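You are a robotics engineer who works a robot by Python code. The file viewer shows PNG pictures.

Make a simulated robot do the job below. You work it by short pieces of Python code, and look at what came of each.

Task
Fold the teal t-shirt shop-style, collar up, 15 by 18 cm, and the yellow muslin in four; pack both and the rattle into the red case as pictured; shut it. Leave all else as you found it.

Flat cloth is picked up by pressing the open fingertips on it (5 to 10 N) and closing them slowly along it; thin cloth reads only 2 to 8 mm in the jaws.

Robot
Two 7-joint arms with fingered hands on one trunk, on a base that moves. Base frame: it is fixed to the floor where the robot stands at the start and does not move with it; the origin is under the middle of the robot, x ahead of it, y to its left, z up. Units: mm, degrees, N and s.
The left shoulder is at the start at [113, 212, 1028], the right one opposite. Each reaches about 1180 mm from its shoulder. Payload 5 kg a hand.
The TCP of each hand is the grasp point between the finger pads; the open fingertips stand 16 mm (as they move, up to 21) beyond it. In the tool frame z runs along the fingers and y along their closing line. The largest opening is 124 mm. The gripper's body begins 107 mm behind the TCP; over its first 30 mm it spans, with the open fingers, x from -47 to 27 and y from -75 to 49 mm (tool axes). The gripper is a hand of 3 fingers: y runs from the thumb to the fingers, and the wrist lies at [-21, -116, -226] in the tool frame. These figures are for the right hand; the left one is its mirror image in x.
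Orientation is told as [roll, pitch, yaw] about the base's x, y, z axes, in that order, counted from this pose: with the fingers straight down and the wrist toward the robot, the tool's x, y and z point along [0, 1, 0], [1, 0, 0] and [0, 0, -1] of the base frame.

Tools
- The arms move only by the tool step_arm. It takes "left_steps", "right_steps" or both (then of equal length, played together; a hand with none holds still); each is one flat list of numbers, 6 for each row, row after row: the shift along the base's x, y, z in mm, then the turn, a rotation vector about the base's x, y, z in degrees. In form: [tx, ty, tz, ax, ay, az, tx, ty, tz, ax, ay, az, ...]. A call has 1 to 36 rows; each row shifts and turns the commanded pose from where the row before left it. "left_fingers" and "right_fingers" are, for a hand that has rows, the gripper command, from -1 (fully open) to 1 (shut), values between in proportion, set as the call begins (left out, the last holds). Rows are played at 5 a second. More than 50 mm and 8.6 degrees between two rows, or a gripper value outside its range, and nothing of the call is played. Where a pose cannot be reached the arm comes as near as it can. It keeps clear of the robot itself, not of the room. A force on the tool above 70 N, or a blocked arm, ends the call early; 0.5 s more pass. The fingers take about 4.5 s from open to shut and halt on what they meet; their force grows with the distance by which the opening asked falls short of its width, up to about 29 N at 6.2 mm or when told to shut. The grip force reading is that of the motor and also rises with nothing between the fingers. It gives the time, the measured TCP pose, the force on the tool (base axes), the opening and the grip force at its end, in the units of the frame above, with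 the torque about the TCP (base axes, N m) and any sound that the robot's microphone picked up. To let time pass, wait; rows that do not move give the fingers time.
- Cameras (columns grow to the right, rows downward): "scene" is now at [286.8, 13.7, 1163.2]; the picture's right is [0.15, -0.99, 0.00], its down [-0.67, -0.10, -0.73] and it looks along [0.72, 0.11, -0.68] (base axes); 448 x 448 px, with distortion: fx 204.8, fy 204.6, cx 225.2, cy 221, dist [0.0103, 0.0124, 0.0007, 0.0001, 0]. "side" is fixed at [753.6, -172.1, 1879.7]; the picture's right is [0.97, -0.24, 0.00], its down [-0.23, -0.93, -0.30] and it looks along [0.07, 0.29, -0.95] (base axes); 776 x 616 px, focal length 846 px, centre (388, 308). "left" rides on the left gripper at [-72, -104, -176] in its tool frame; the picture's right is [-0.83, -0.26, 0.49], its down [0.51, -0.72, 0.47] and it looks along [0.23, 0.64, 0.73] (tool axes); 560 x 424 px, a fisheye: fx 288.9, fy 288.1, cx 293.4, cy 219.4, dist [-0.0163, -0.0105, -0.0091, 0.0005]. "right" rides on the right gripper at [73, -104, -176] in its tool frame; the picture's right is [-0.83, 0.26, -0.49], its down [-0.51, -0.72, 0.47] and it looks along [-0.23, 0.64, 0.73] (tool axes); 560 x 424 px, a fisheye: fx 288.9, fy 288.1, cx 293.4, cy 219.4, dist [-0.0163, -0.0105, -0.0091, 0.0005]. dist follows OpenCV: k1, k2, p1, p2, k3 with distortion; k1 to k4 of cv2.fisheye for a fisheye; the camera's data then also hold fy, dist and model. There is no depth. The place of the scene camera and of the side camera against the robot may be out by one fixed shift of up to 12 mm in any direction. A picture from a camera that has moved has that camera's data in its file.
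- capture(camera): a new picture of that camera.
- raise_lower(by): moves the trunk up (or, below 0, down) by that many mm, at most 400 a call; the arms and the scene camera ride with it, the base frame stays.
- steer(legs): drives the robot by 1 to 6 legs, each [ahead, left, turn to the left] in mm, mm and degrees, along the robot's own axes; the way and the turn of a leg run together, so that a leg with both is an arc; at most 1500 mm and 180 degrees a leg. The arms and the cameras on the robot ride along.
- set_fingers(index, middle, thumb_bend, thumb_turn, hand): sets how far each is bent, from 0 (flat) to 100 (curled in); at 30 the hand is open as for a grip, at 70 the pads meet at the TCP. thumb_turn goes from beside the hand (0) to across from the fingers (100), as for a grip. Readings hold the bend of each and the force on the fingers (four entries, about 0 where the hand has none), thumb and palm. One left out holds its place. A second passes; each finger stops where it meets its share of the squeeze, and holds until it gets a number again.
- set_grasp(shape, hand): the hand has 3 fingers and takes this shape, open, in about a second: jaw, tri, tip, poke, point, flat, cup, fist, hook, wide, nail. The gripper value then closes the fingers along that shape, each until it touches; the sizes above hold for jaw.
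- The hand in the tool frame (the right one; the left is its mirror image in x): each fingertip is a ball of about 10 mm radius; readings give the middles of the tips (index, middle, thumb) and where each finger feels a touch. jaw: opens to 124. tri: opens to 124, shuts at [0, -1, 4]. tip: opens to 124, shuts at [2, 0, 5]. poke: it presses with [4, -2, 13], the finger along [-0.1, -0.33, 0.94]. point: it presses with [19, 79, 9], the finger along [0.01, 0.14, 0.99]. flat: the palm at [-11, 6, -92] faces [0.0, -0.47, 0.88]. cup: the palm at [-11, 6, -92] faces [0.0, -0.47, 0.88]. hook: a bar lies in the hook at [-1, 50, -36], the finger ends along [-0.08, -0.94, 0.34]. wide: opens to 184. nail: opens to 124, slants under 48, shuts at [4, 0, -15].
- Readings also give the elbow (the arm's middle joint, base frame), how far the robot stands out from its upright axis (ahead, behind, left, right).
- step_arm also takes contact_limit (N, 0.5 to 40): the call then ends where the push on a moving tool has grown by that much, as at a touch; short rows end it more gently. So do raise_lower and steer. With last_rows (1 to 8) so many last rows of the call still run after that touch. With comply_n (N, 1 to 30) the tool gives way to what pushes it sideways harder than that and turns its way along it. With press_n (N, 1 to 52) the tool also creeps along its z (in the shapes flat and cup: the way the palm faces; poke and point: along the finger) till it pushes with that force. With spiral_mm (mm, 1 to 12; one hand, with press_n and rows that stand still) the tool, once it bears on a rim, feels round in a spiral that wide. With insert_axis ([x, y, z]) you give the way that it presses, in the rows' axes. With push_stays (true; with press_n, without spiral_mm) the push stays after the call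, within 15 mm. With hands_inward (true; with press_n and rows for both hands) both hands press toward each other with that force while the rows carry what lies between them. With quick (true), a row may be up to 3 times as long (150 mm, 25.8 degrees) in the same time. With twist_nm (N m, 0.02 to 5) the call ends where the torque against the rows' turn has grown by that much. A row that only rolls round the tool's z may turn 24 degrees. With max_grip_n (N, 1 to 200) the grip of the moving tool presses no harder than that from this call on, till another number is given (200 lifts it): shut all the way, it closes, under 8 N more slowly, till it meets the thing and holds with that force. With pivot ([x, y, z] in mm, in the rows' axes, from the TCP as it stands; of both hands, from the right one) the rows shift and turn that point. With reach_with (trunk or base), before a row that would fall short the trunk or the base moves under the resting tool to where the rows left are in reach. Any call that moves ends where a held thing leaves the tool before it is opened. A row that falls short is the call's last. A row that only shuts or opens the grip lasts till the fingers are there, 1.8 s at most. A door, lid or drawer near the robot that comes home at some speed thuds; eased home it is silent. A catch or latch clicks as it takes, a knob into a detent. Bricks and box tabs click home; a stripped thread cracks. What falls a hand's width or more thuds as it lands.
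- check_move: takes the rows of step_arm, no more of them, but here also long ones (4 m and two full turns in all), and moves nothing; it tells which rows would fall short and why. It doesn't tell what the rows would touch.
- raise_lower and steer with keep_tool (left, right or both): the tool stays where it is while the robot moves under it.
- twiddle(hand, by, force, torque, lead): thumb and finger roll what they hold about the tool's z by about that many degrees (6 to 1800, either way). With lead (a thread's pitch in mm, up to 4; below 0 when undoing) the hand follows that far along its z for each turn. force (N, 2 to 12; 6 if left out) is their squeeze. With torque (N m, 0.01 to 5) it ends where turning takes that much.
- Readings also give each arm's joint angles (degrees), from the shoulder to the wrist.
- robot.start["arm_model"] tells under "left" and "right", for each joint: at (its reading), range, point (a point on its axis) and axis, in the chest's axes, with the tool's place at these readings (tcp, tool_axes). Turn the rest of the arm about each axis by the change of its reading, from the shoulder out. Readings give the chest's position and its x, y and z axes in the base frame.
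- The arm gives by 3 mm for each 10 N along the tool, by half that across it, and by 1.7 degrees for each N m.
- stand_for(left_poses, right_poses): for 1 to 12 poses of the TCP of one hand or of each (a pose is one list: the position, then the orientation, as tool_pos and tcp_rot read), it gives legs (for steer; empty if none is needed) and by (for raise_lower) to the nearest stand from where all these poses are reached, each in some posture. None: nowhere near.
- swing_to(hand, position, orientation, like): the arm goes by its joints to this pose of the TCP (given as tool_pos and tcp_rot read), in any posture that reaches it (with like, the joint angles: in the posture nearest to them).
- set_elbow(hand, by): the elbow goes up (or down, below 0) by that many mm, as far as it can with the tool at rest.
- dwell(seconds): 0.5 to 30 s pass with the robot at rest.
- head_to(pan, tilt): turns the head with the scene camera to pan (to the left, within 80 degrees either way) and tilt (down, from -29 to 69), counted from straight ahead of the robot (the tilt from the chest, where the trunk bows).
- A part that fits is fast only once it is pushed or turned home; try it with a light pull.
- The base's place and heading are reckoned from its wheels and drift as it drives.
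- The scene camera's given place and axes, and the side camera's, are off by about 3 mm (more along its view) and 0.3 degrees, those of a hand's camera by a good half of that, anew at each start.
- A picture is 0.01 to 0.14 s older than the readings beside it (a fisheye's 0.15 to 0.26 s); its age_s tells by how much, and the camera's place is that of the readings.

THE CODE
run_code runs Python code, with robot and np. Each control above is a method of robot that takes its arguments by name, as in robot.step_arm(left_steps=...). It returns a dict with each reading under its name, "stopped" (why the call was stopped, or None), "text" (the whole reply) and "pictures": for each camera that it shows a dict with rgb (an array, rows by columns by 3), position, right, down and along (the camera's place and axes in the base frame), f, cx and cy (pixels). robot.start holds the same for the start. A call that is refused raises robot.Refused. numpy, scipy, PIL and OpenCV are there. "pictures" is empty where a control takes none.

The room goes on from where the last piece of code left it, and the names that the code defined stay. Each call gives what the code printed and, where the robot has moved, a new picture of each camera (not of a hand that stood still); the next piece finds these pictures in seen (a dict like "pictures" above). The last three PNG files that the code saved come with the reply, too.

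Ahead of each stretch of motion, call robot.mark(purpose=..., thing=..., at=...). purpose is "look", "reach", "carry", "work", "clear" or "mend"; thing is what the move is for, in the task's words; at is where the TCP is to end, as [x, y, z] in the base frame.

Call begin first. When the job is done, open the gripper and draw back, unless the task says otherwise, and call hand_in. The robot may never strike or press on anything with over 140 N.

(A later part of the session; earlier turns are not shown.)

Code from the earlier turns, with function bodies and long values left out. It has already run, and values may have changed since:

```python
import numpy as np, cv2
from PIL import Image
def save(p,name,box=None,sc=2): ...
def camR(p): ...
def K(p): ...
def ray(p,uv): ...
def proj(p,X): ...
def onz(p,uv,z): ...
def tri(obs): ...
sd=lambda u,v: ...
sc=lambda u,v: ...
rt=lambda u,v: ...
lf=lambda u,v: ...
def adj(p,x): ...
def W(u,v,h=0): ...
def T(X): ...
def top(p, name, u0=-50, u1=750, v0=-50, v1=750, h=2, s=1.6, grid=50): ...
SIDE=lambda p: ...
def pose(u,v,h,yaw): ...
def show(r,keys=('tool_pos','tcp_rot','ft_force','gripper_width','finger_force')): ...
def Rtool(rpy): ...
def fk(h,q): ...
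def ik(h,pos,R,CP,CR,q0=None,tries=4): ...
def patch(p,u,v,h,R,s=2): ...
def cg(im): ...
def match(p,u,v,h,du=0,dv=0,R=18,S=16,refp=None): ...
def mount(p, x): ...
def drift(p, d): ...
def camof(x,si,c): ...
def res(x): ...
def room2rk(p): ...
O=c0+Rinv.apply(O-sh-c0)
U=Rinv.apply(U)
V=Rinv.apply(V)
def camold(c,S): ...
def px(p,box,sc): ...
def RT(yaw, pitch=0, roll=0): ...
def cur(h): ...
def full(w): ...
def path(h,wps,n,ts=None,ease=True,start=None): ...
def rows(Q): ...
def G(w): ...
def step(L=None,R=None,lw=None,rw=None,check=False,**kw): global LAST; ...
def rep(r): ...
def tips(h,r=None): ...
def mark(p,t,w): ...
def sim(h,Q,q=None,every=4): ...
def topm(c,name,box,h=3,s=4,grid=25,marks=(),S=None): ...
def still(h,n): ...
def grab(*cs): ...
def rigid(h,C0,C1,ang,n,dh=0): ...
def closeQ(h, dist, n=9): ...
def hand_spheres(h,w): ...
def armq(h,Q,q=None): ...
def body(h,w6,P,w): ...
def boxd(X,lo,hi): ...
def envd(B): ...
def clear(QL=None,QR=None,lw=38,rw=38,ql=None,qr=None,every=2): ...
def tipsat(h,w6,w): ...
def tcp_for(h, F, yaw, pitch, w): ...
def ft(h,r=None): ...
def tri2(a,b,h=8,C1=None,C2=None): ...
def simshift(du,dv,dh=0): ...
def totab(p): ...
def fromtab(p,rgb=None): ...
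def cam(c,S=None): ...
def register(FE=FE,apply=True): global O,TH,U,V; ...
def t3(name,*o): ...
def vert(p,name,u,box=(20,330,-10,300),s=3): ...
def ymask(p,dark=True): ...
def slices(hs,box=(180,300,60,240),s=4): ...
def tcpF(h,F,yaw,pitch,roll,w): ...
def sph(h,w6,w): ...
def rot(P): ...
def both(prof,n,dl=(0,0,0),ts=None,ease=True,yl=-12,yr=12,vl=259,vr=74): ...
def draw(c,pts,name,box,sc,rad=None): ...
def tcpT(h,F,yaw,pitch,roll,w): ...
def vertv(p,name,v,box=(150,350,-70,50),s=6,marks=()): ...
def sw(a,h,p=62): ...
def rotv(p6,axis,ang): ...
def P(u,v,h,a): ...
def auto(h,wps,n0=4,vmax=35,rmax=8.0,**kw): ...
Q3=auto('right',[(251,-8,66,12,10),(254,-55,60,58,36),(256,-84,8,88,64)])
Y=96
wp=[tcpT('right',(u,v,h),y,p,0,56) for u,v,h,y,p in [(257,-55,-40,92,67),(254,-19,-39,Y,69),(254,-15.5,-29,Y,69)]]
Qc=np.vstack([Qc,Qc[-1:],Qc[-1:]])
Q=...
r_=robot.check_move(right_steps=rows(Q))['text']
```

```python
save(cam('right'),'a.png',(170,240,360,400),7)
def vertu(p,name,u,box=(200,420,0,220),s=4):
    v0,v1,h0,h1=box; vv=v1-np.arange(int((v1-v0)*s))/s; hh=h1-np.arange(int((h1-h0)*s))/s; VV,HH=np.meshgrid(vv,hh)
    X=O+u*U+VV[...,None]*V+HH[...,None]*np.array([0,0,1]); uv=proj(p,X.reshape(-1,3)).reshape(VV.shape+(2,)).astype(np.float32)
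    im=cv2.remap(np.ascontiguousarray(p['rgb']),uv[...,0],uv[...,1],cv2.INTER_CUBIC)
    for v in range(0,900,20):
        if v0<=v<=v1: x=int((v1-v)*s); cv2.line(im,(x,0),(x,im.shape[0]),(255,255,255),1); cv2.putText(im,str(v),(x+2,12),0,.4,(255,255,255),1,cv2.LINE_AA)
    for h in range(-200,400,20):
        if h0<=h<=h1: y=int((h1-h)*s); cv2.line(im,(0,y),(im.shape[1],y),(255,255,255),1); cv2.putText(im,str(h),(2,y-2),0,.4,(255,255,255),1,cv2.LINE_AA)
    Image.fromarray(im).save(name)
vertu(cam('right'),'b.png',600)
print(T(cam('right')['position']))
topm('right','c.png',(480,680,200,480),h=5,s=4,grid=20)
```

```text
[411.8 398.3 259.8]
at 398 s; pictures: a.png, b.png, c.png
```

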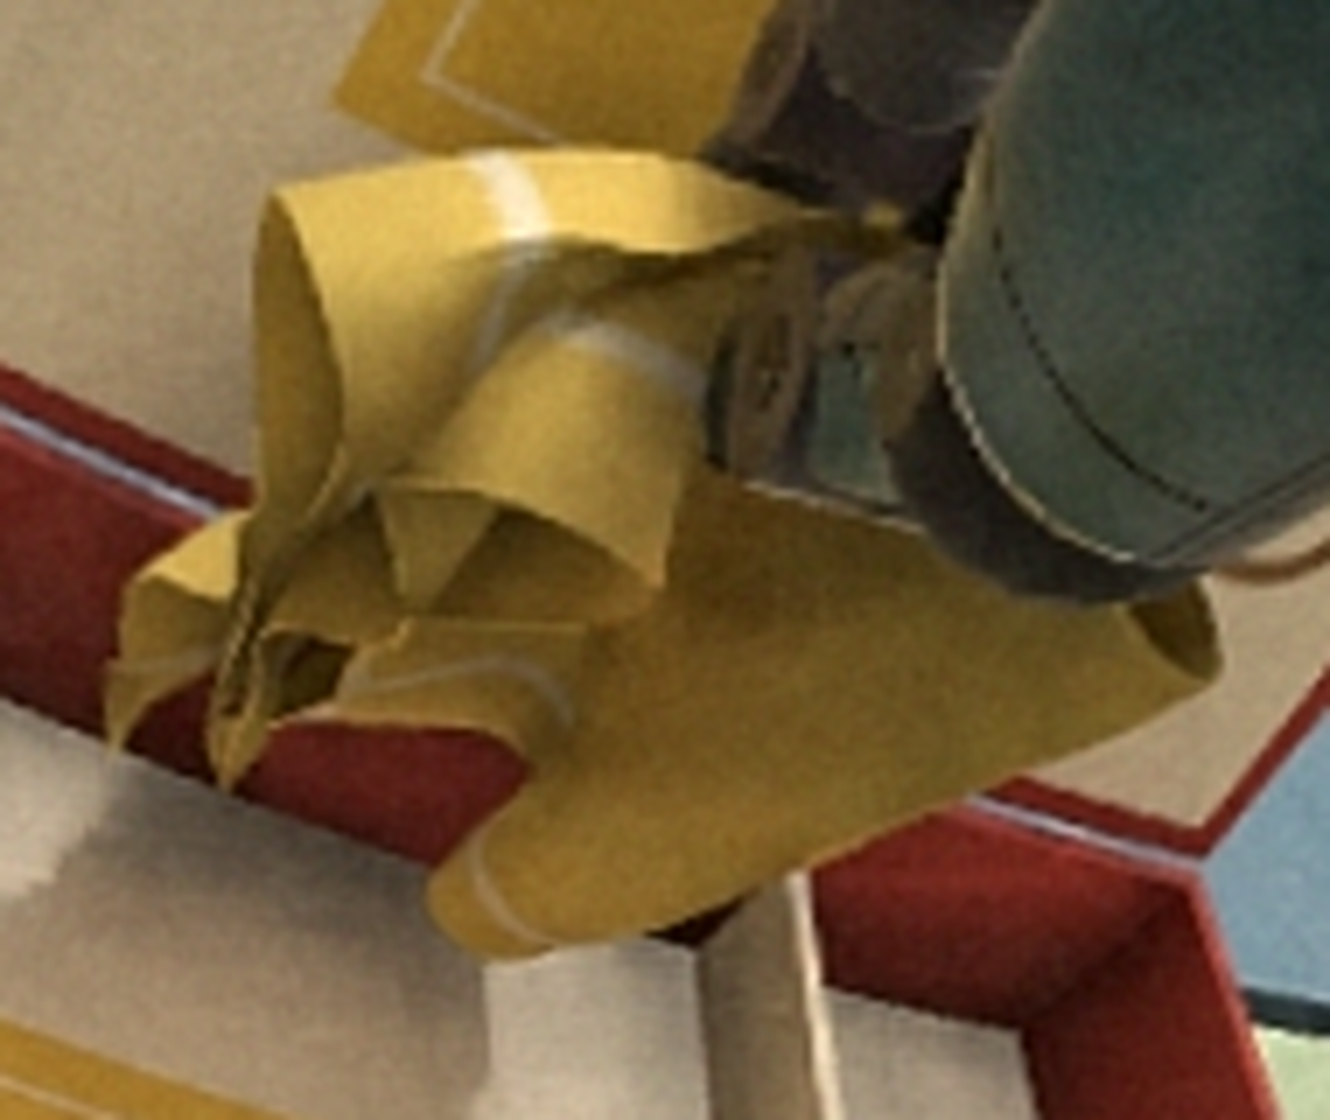

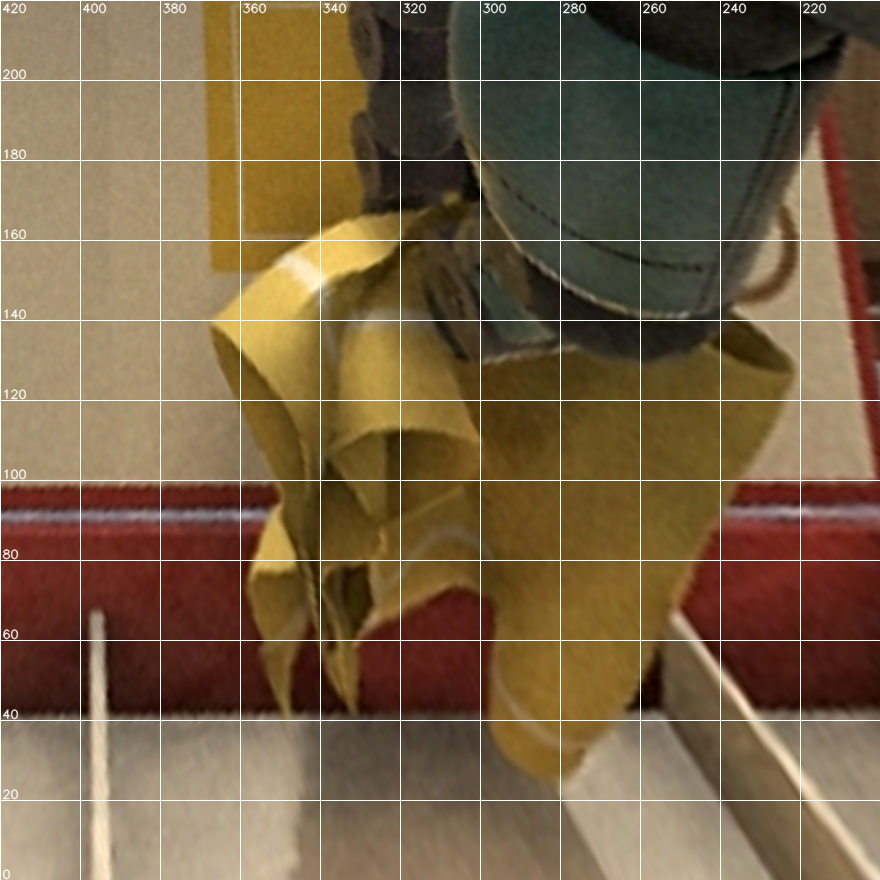

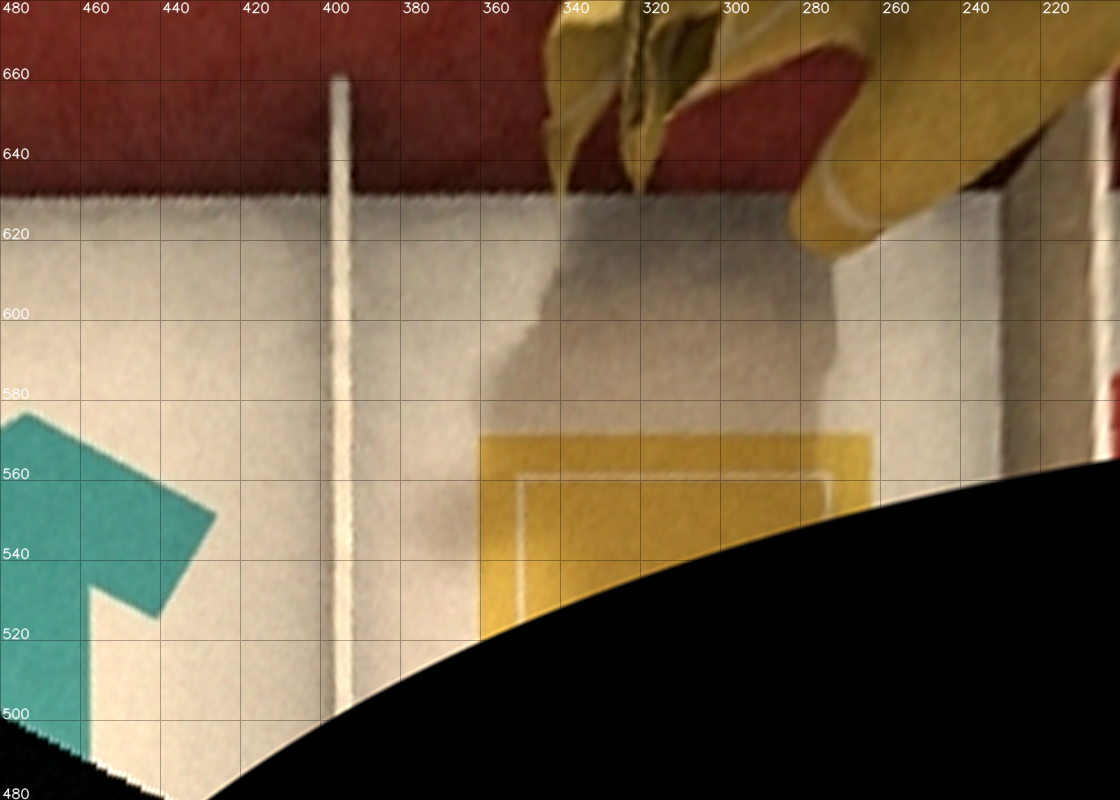

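```python
Q=path('right',[(594,333,142,-4,38),(574,338,114,-3,44),(540,342,88,-2,48)],12)
Qb=path('right',[(510,345,62,-2,35),(500,305,48,-2,26)],10,start=Q[-1])
clear(None,np.vstack([Q,Qb[1:]]),39,0,every=1)
QL=path('left',[(110,450,125,-50,20)],12)
clear(np.vstack([QL]+[QL[-1:]]*10),np.vstack([Q,Qb[1:]]),39,0,every=1)
```

```text
{'hands': (40, (6, 20), 16), 'Rwalls': (10, 12, 22), 'Rlid': (37, 1, 4)}
{'hands': (87, (7, 20), 16), 'Rwalls': (10, 12, 22), 'Rlid': (37, 1, 4)}
at 398 s; pictures: none, as the robot has not moved
```

```python
mark('carry','yellow muslin',(500,312,45))
step(None,Q)
grab('right','side')
save(cam('right'),'a.png',(130,200,400,424),5)
topm('side','b.png',(420,660,200,440),h=10,s=4,grid=20)
```

```text
t 400.8 stopped None {}
  left [134.8 384.5 124.9 -35.2  25.    0. ] F [0.4, 0.1, -0.4] w 38.9 gf 0.1 ff [0.1, 0.0, 0.0, 0.1, 0.0, 0.1]
  right [540.1 341.2  87.2  -2.   48.1   0.2] F [-0.2, 0.1, 0.1] w 0.0 gf 13.0 ff [0.1, 0.0, 0.1, 0.0, 0.0, 0.0]
at 401 s; pictures: scene, right, side, a.png, b.png
```

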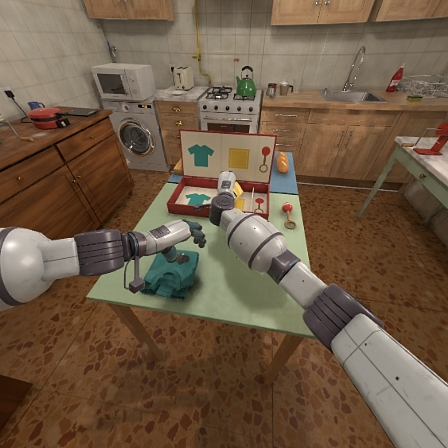

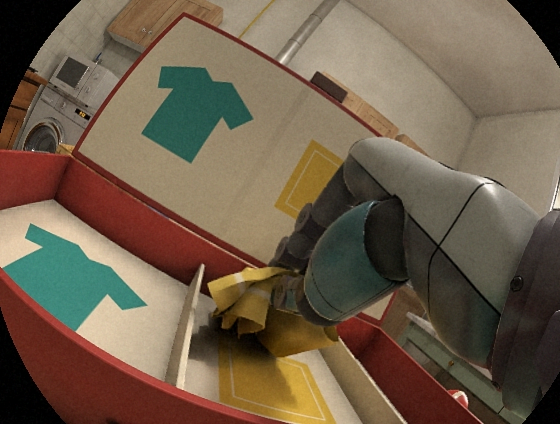

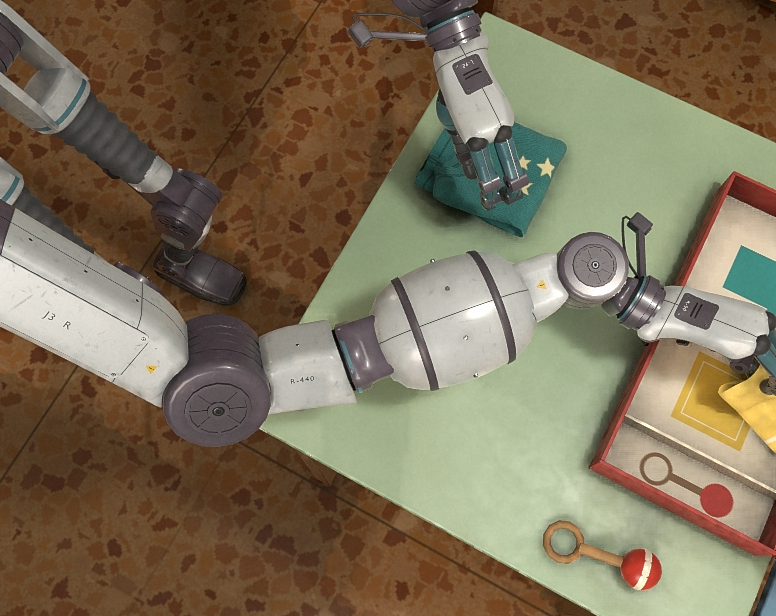

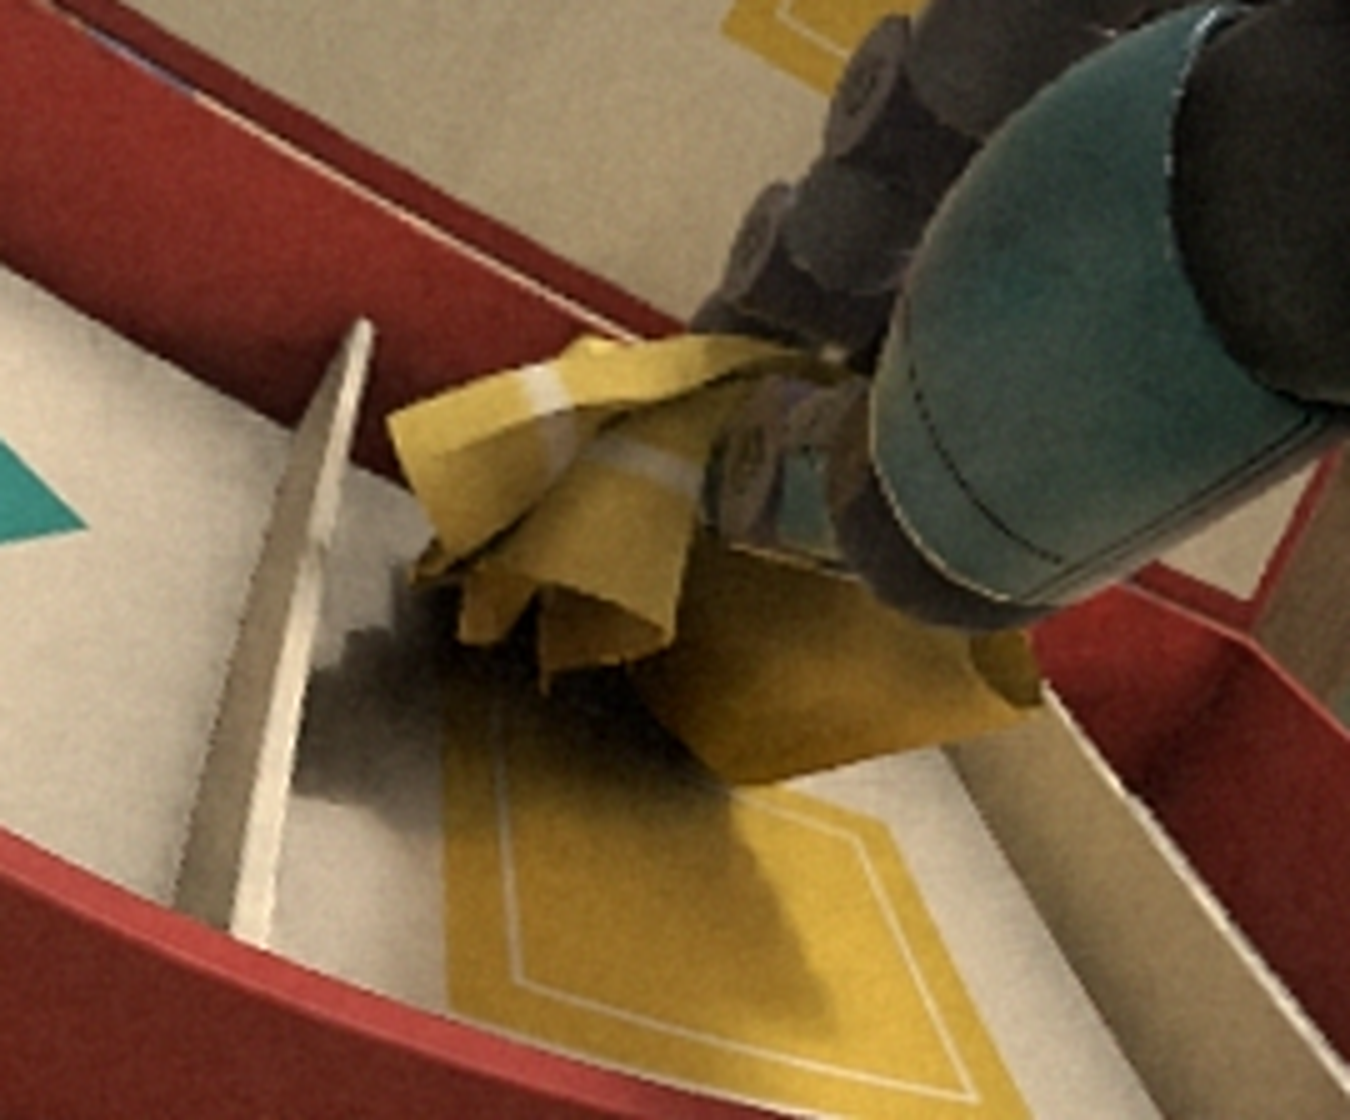

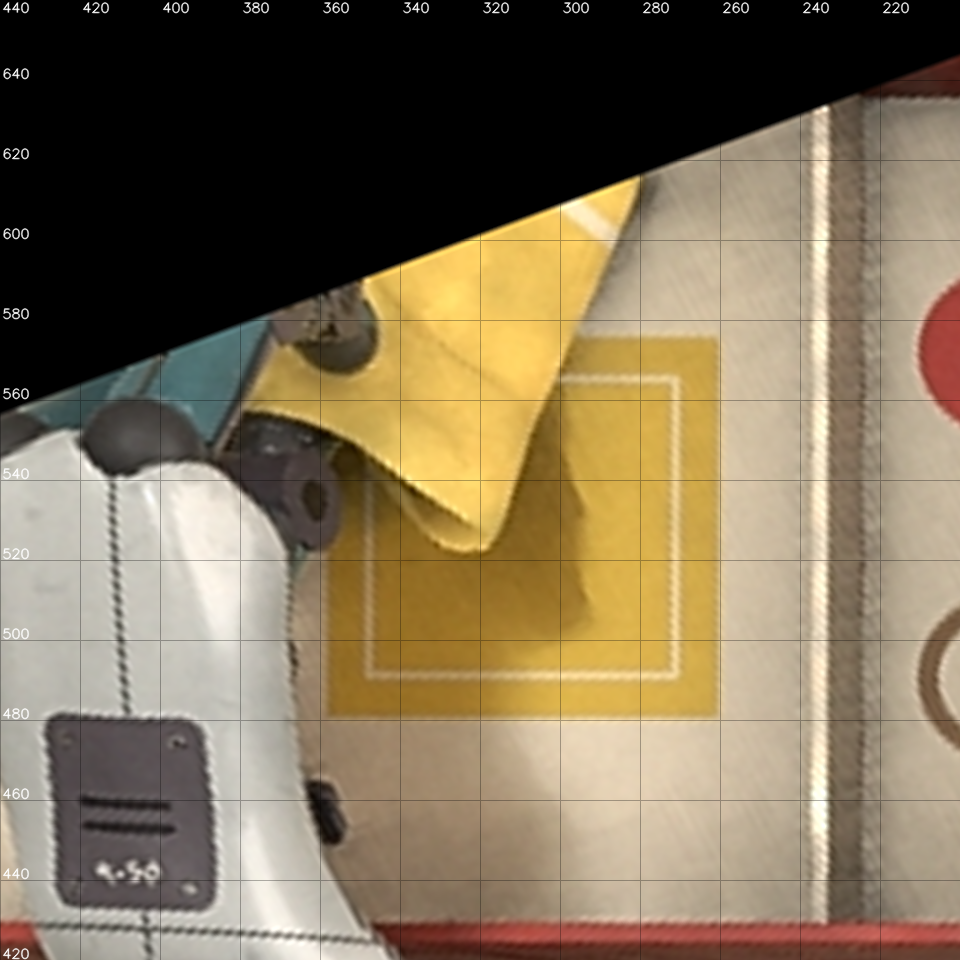

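```python
Q=path('right',[(522,366,85,0,46),(509,377,68,0,39),(505,366,57,-2,34),(502,335,50,-6,28),(500,303,46,-8,25)],18,ts=[.22,.42,.56,.78,1])
QL=path('left',[(80,425,120,-70,10)],8); QL=np.vstack([QL]+[QL[-1:]]*10)
clear(QL,Q,39,0,every=1); step(QL,Q,check=True)
mark('carry','yellow muslin',(500,303,46))
step(QL,Q)
grab('right','side','left')
save(cam('right'),'a.png',(130,200,400,424),5)
topm('side','b.png',(420,660,200,440),h=10,s=4,grid=20)
```

```text
{'hands': (50, (6, 20), 0), 'Rwalls': (10, 12, 17)}
left_steps 18 10.8 6.0
right_steps 18 10.4 2.8
every row is in reach
t 404.8 stopped None {}
  left [ 79.4 425.1 120.3 -69.9  10.   -0.1] F [-0.2, 0.1, -0.8] w 38.9 gf 0.0 ff [0.0, 0.0, 0.0, 0.0, 0.0, 0.0]
  right [500.3 303.4  45.8  -7.9  25.1  -0.2] F [-0.5, 0.1, 0.1] w 0.0 gf 12.8 ff [0.0, 0.1, 0.0, 0.0, 0.1, 0.0]
at 405 s; pictures: scene, right, left, side, a.png, b.png
```

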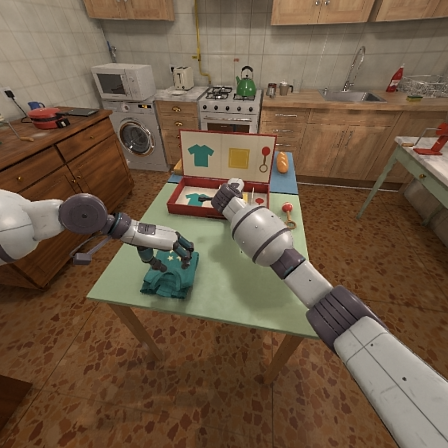

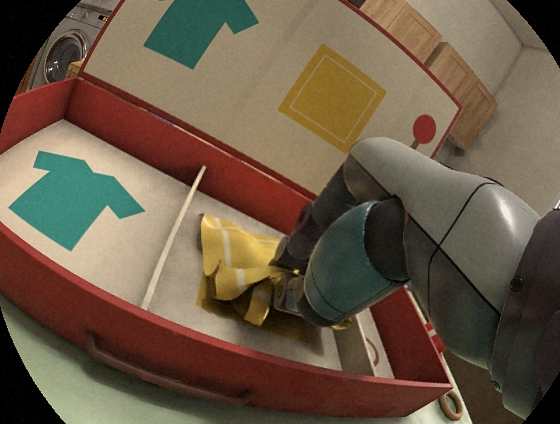

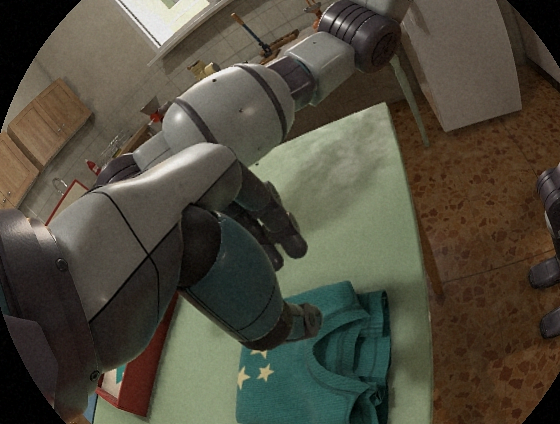

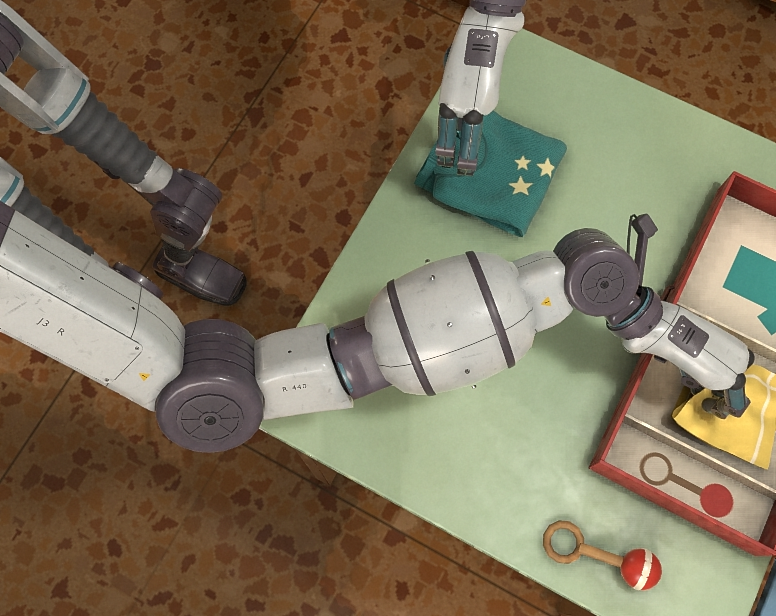

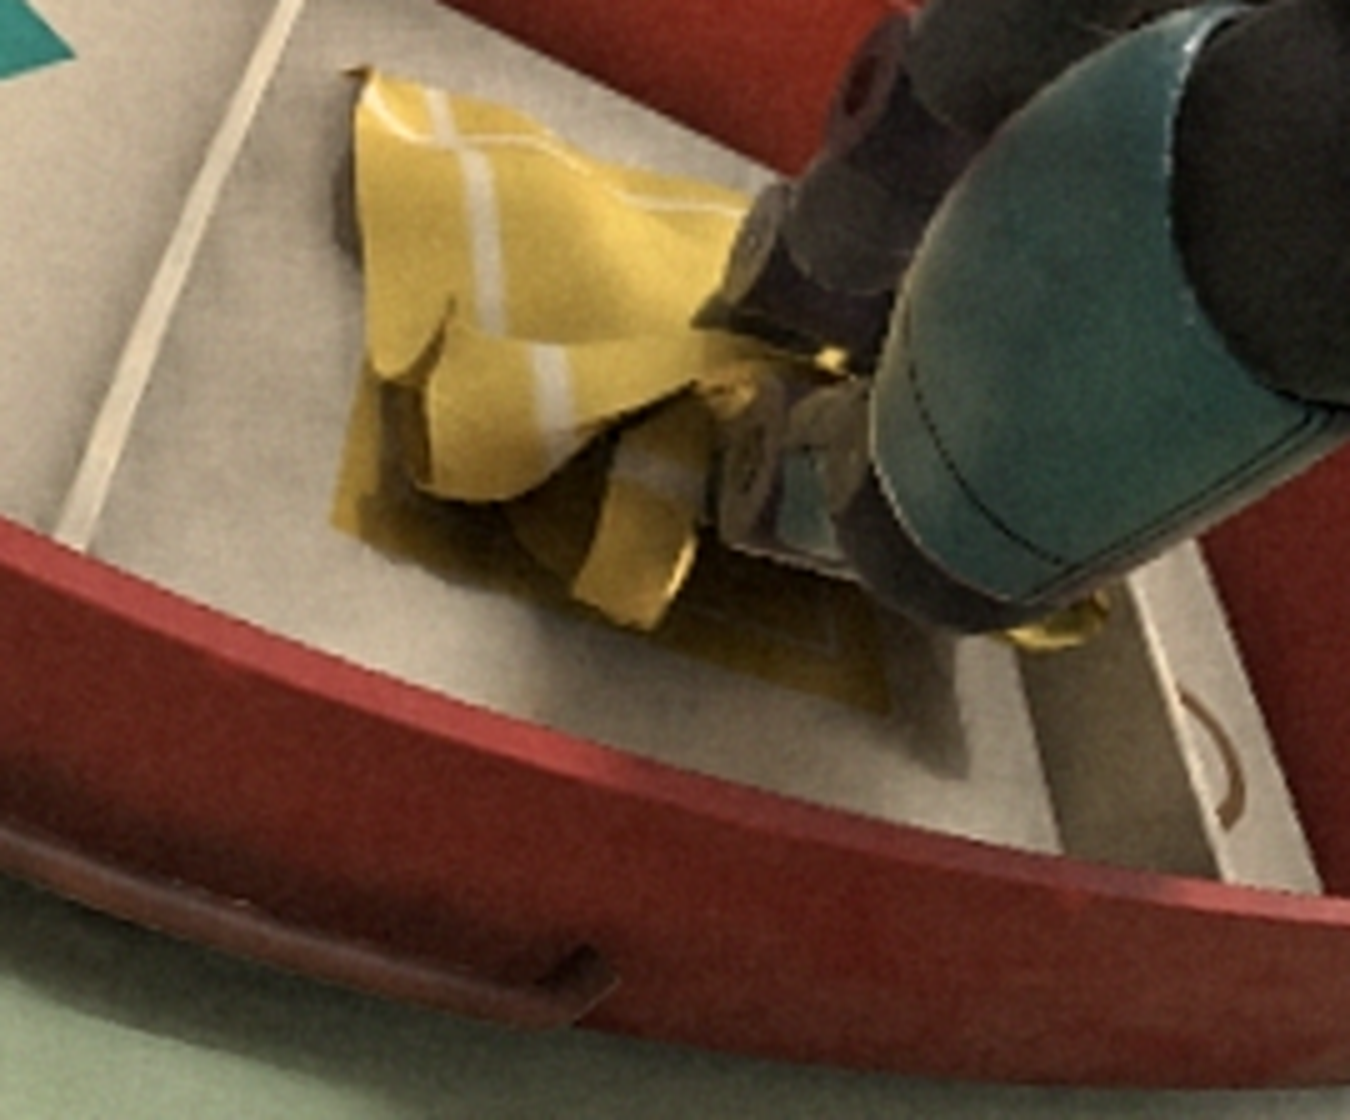

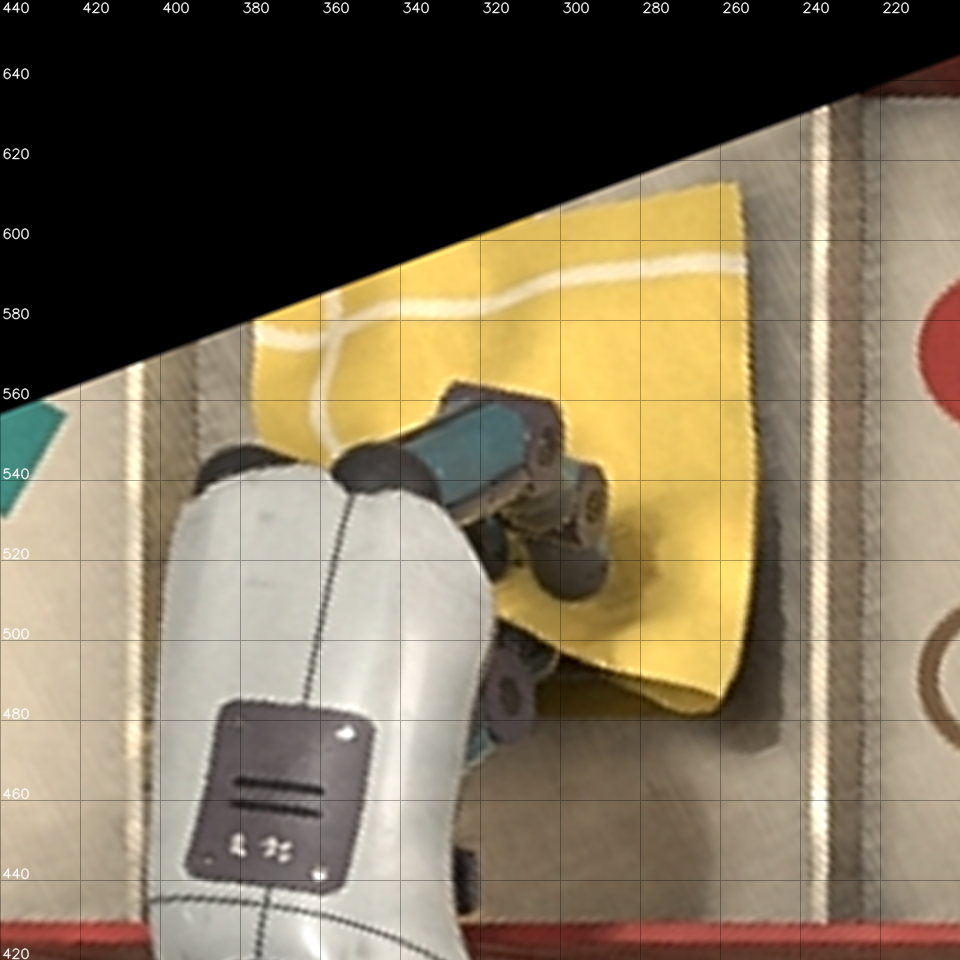

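```python
topm('right','a.png',(440,640,230,420),h=5,s=5,grid=20)
vertu(cam('right'),'b.png',495,box=(240,400,-10,90),s=7)
p=dict(cam('right')); im=p['rgb'].astype(float); im=255*(im/255)**0.55; p['rgb']=im.astype(np.uint8); save(p,'c.png',(180,200,320,340),8)
print(T(cam('right')['position']))
for pit in (10,15,20,25):
  for u in (490,500,510):
    for H in range(20,60):
        B=sph('right',full((u,330,H-4,0,pit)),0); 
        Bi=np.vstack([B[i]*(1-t)+B[i+1]*t for i in (10,11,12) for t in np.linspace(0,1,6)])
        if (boxd(Bi[:,:3],(417,156,0),(422,592,58))-Bi[:,3]).min()>3: print(pit,u,H); break
```

```text
[340.8 397.1 161.7]
10 490 24
10 500 20
10 510 20
15 490 34
15 500 22
15 510 20
20 490 42
20 500 33
20 510 23
25 490 49
25 500 41
25 510 33
at 405 s; pictures: a.png, b.png, c.png
```

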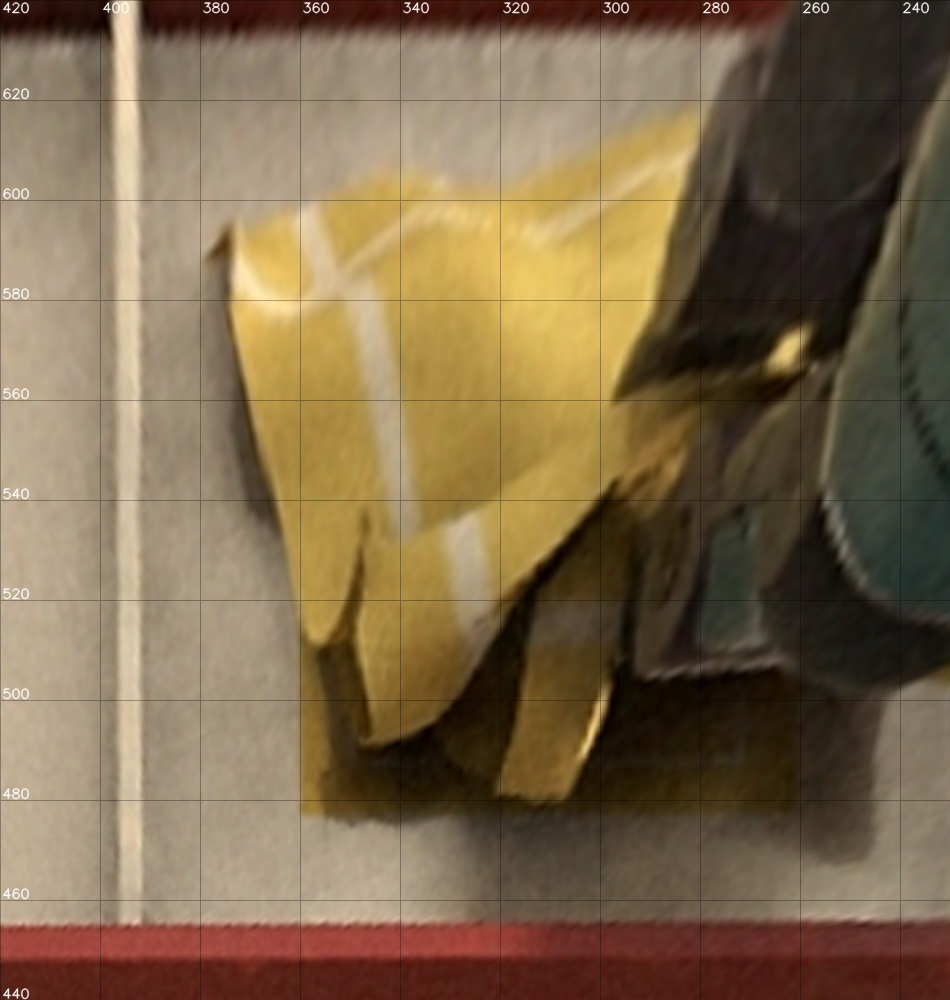

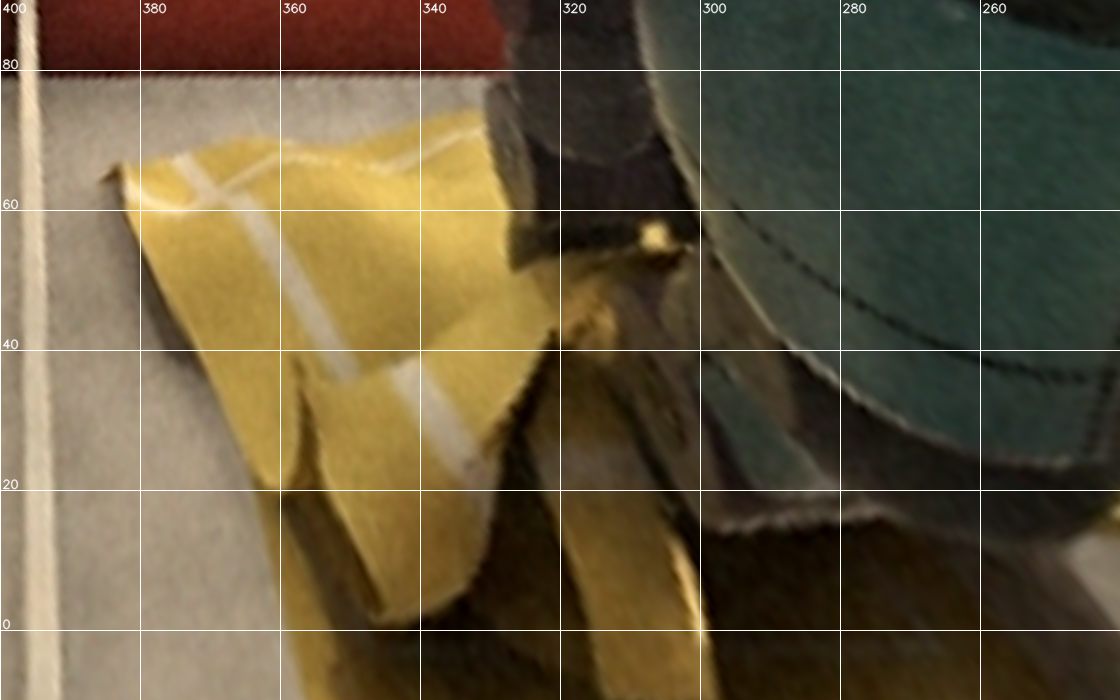

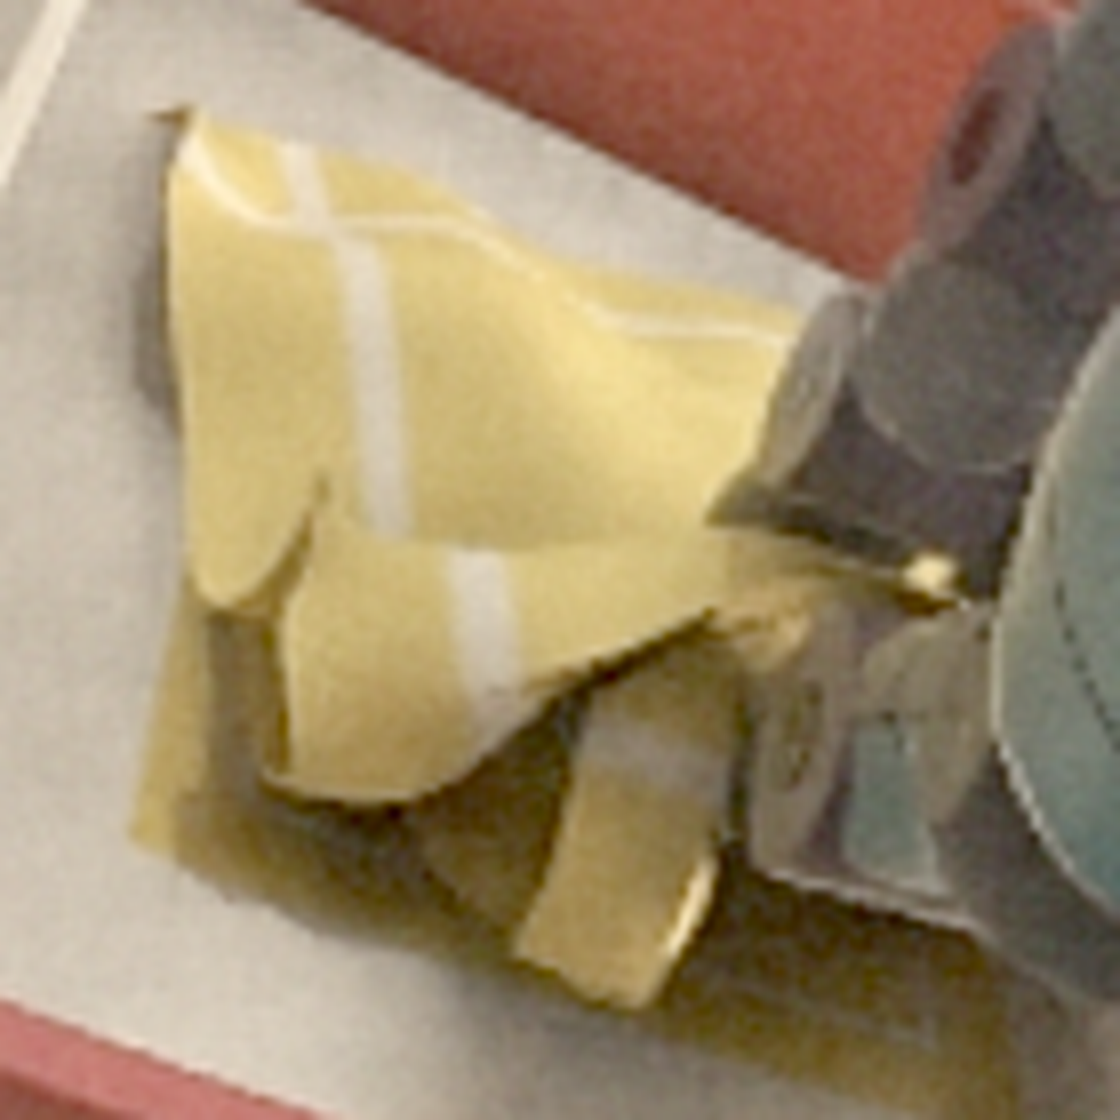

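```python
Q=auto('right',[(525,308,85,-6,34),(570,325,150,-3,42),(588,375,184,-2,45),(590,399,180,-2,45)],n0=14)
clear(None,Q,39,0,every=1); step(None,Q,check=True)
mark('mend','yellow muslin',(590,399,180))
step(None,Q)
grab('right','side')
save(cam('right'),'a.png',(150,230,370,424),6)
vertu(cam('right'),'b.png',605,box=(290,490,0,220))
print(T(cam('right')['position']))
```

```text
{'hands': (87, (7, 22), 14), 'Rwalls': (10, 12, 0), 'Rlid': (51, 0, 14)}
right_steps 14 21.0 2.4
every row is in reach
t 408.2 stopped None {}
  left [ 79.5 425.  120.1 -69.9   9.9  -0.1] F [0.1, -0.3, -0.7] w 38.9 gf 0.0 ff [0.1, 0.0, 0.1, 0.0, 0.0, 0.0]
  right [590.  399.6 179.6  -2.3  44.8   0.3] F [-0.1, 0.1, -0.2] w 0.0 gf 13.5 ff [0.1, 0.1, 0.1, 0.0, 0.1, 0.0]
[392.8 477.  232. ]
at 409 s; pictures: scene, right, side, a.png, b.png
```

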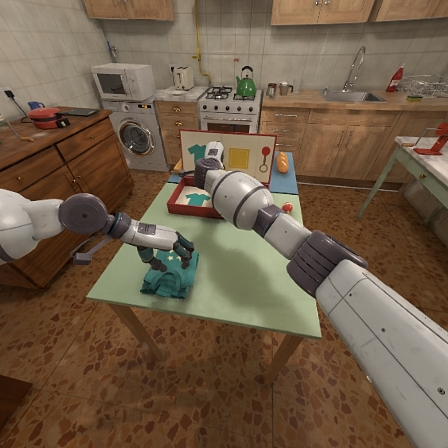

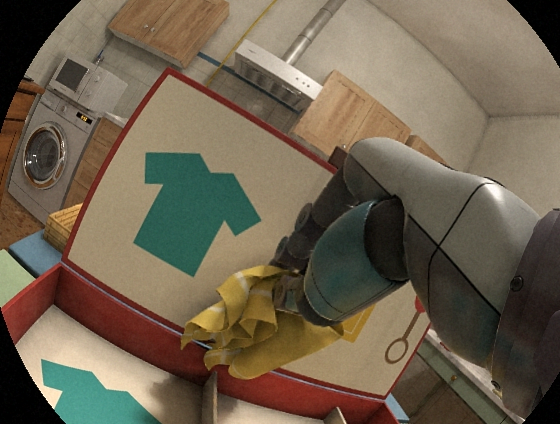

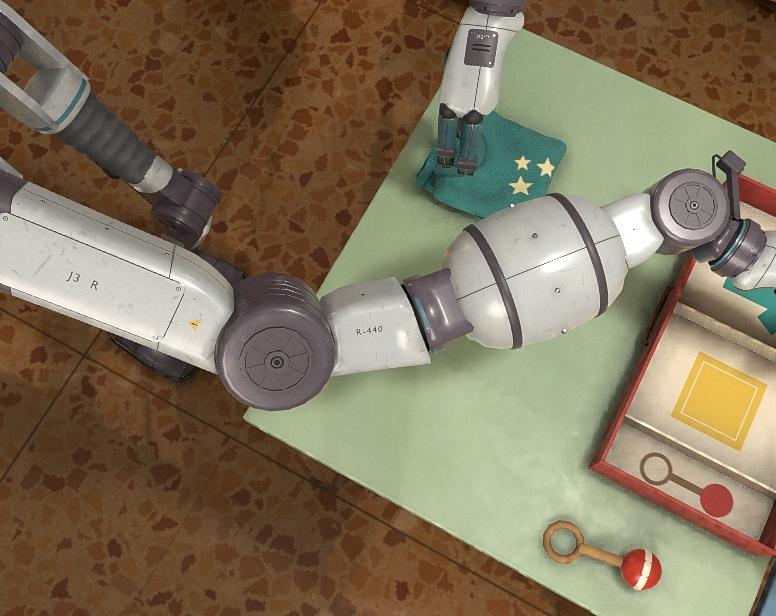

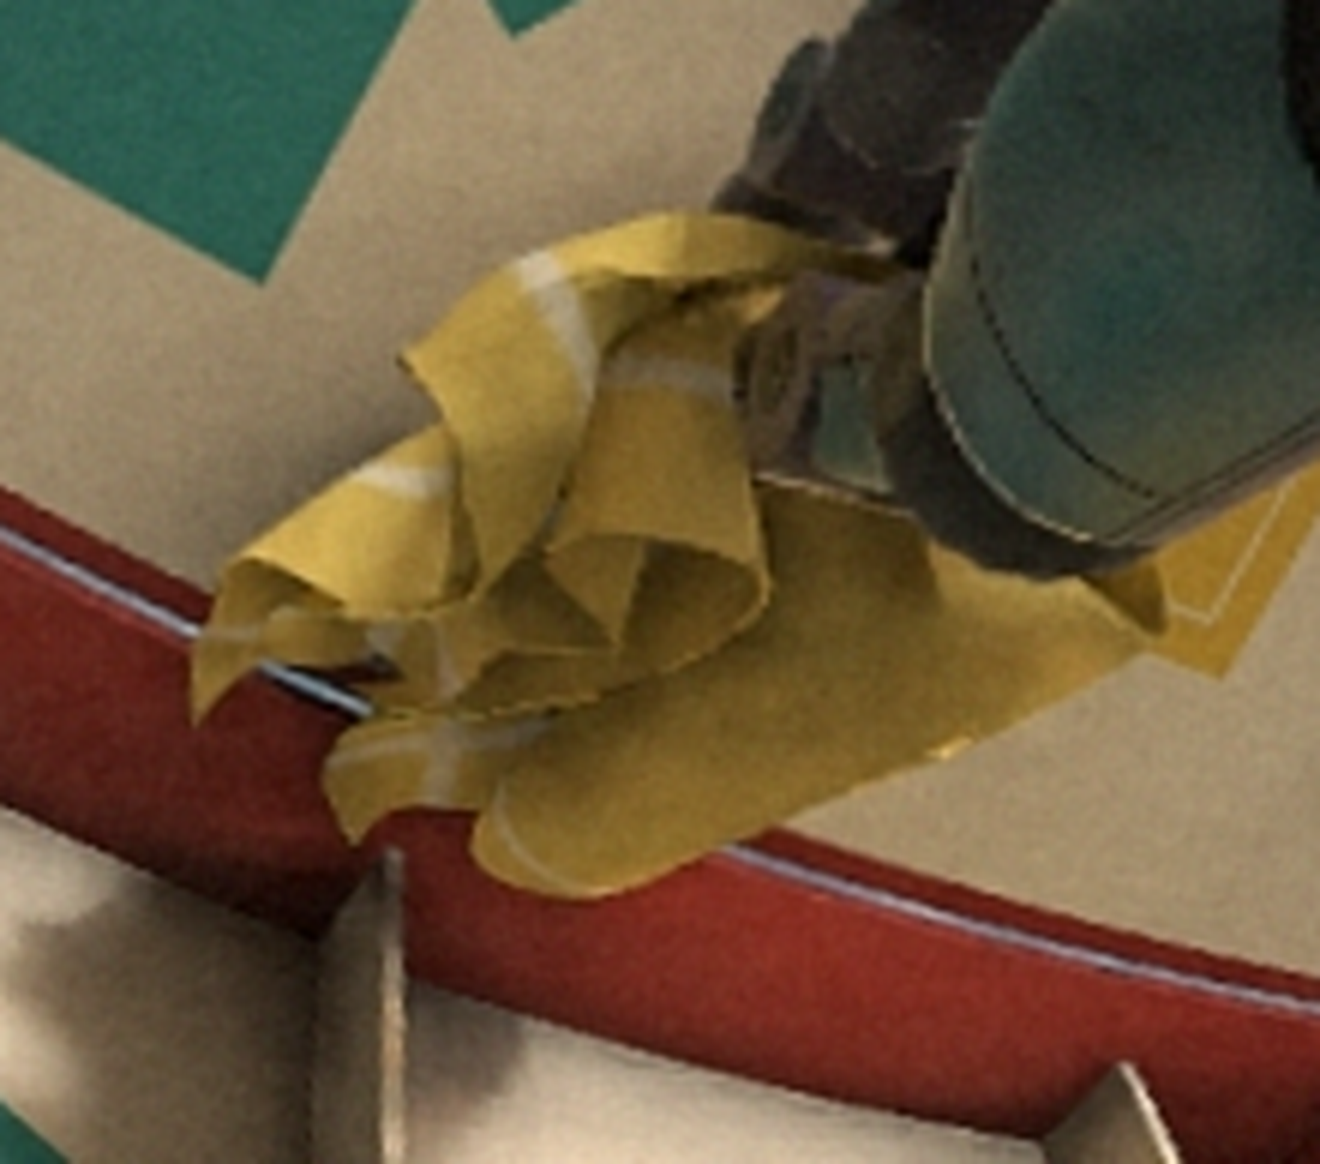

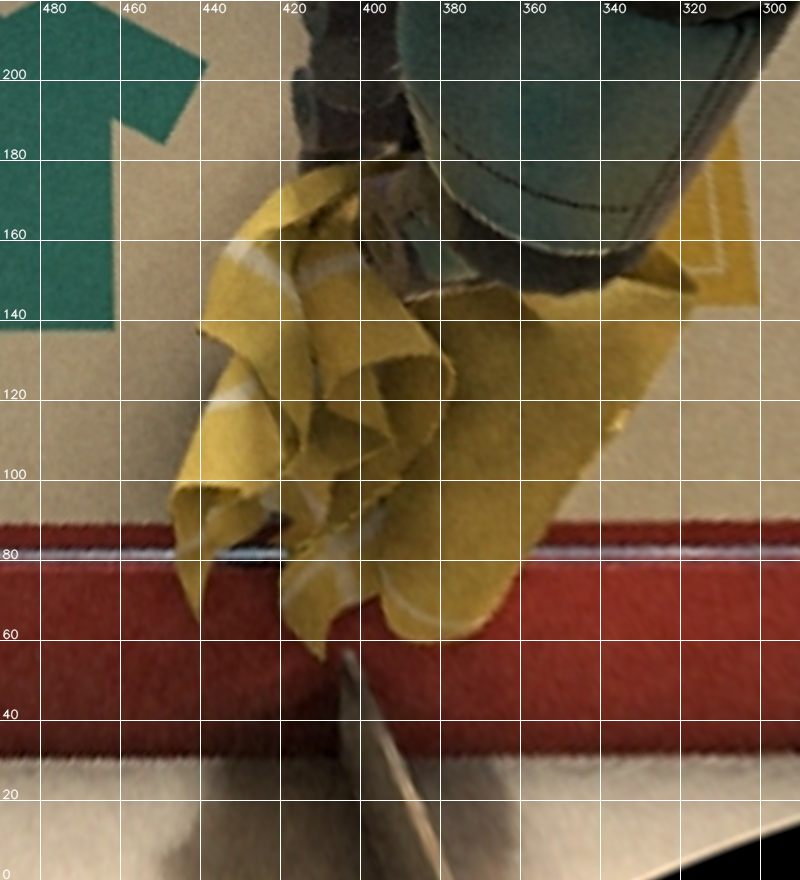

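```python
Q=path('right',[(590,400,142,-2,45),(577,414,122,-2,45),(550,425,100,-2,44),(521,428,79,-2,41),(506,426,69,-2,37)],16)
clear(None,Q,39,0,every=1); step(None,Q,check=True)
mark('mend','yellow muslin',(506,426,69))
step(None,Q)
grab('right','side')
save(cam('right'),'a.png',(150,200,400,424),5)
topm('side','b.png',(420,660,280,520),h=30,s=4,grid=20)
```

```text
{'hands': (39, (7, 22), 13), 'Rwalls': (18, 12, 16), 'Rlid': (44, 0, 4)}
right_steps 16 13.3 1.3
every row is in reach
t 412.1 stopped None {}
  left [ 79.5 424.9 120.4 -69.9   9.9  -0.1] F [0.2, -0.1, -0.7] w 38.9 gf 0.2 ff [0.0, 0.0, 0.1, 0.1, 0.0, 0.1]
  right [505.1 426.1  69.2  -1.9  37.1  -0.2] F [-0.1, 0.2, -0.3] w 0.0 gf 12.5 ff [0.0, 0.1, 0.1, 0.0, 0.0, 0.0]
at 412 s; pictures: scene, right, side, a.png, b.png
```

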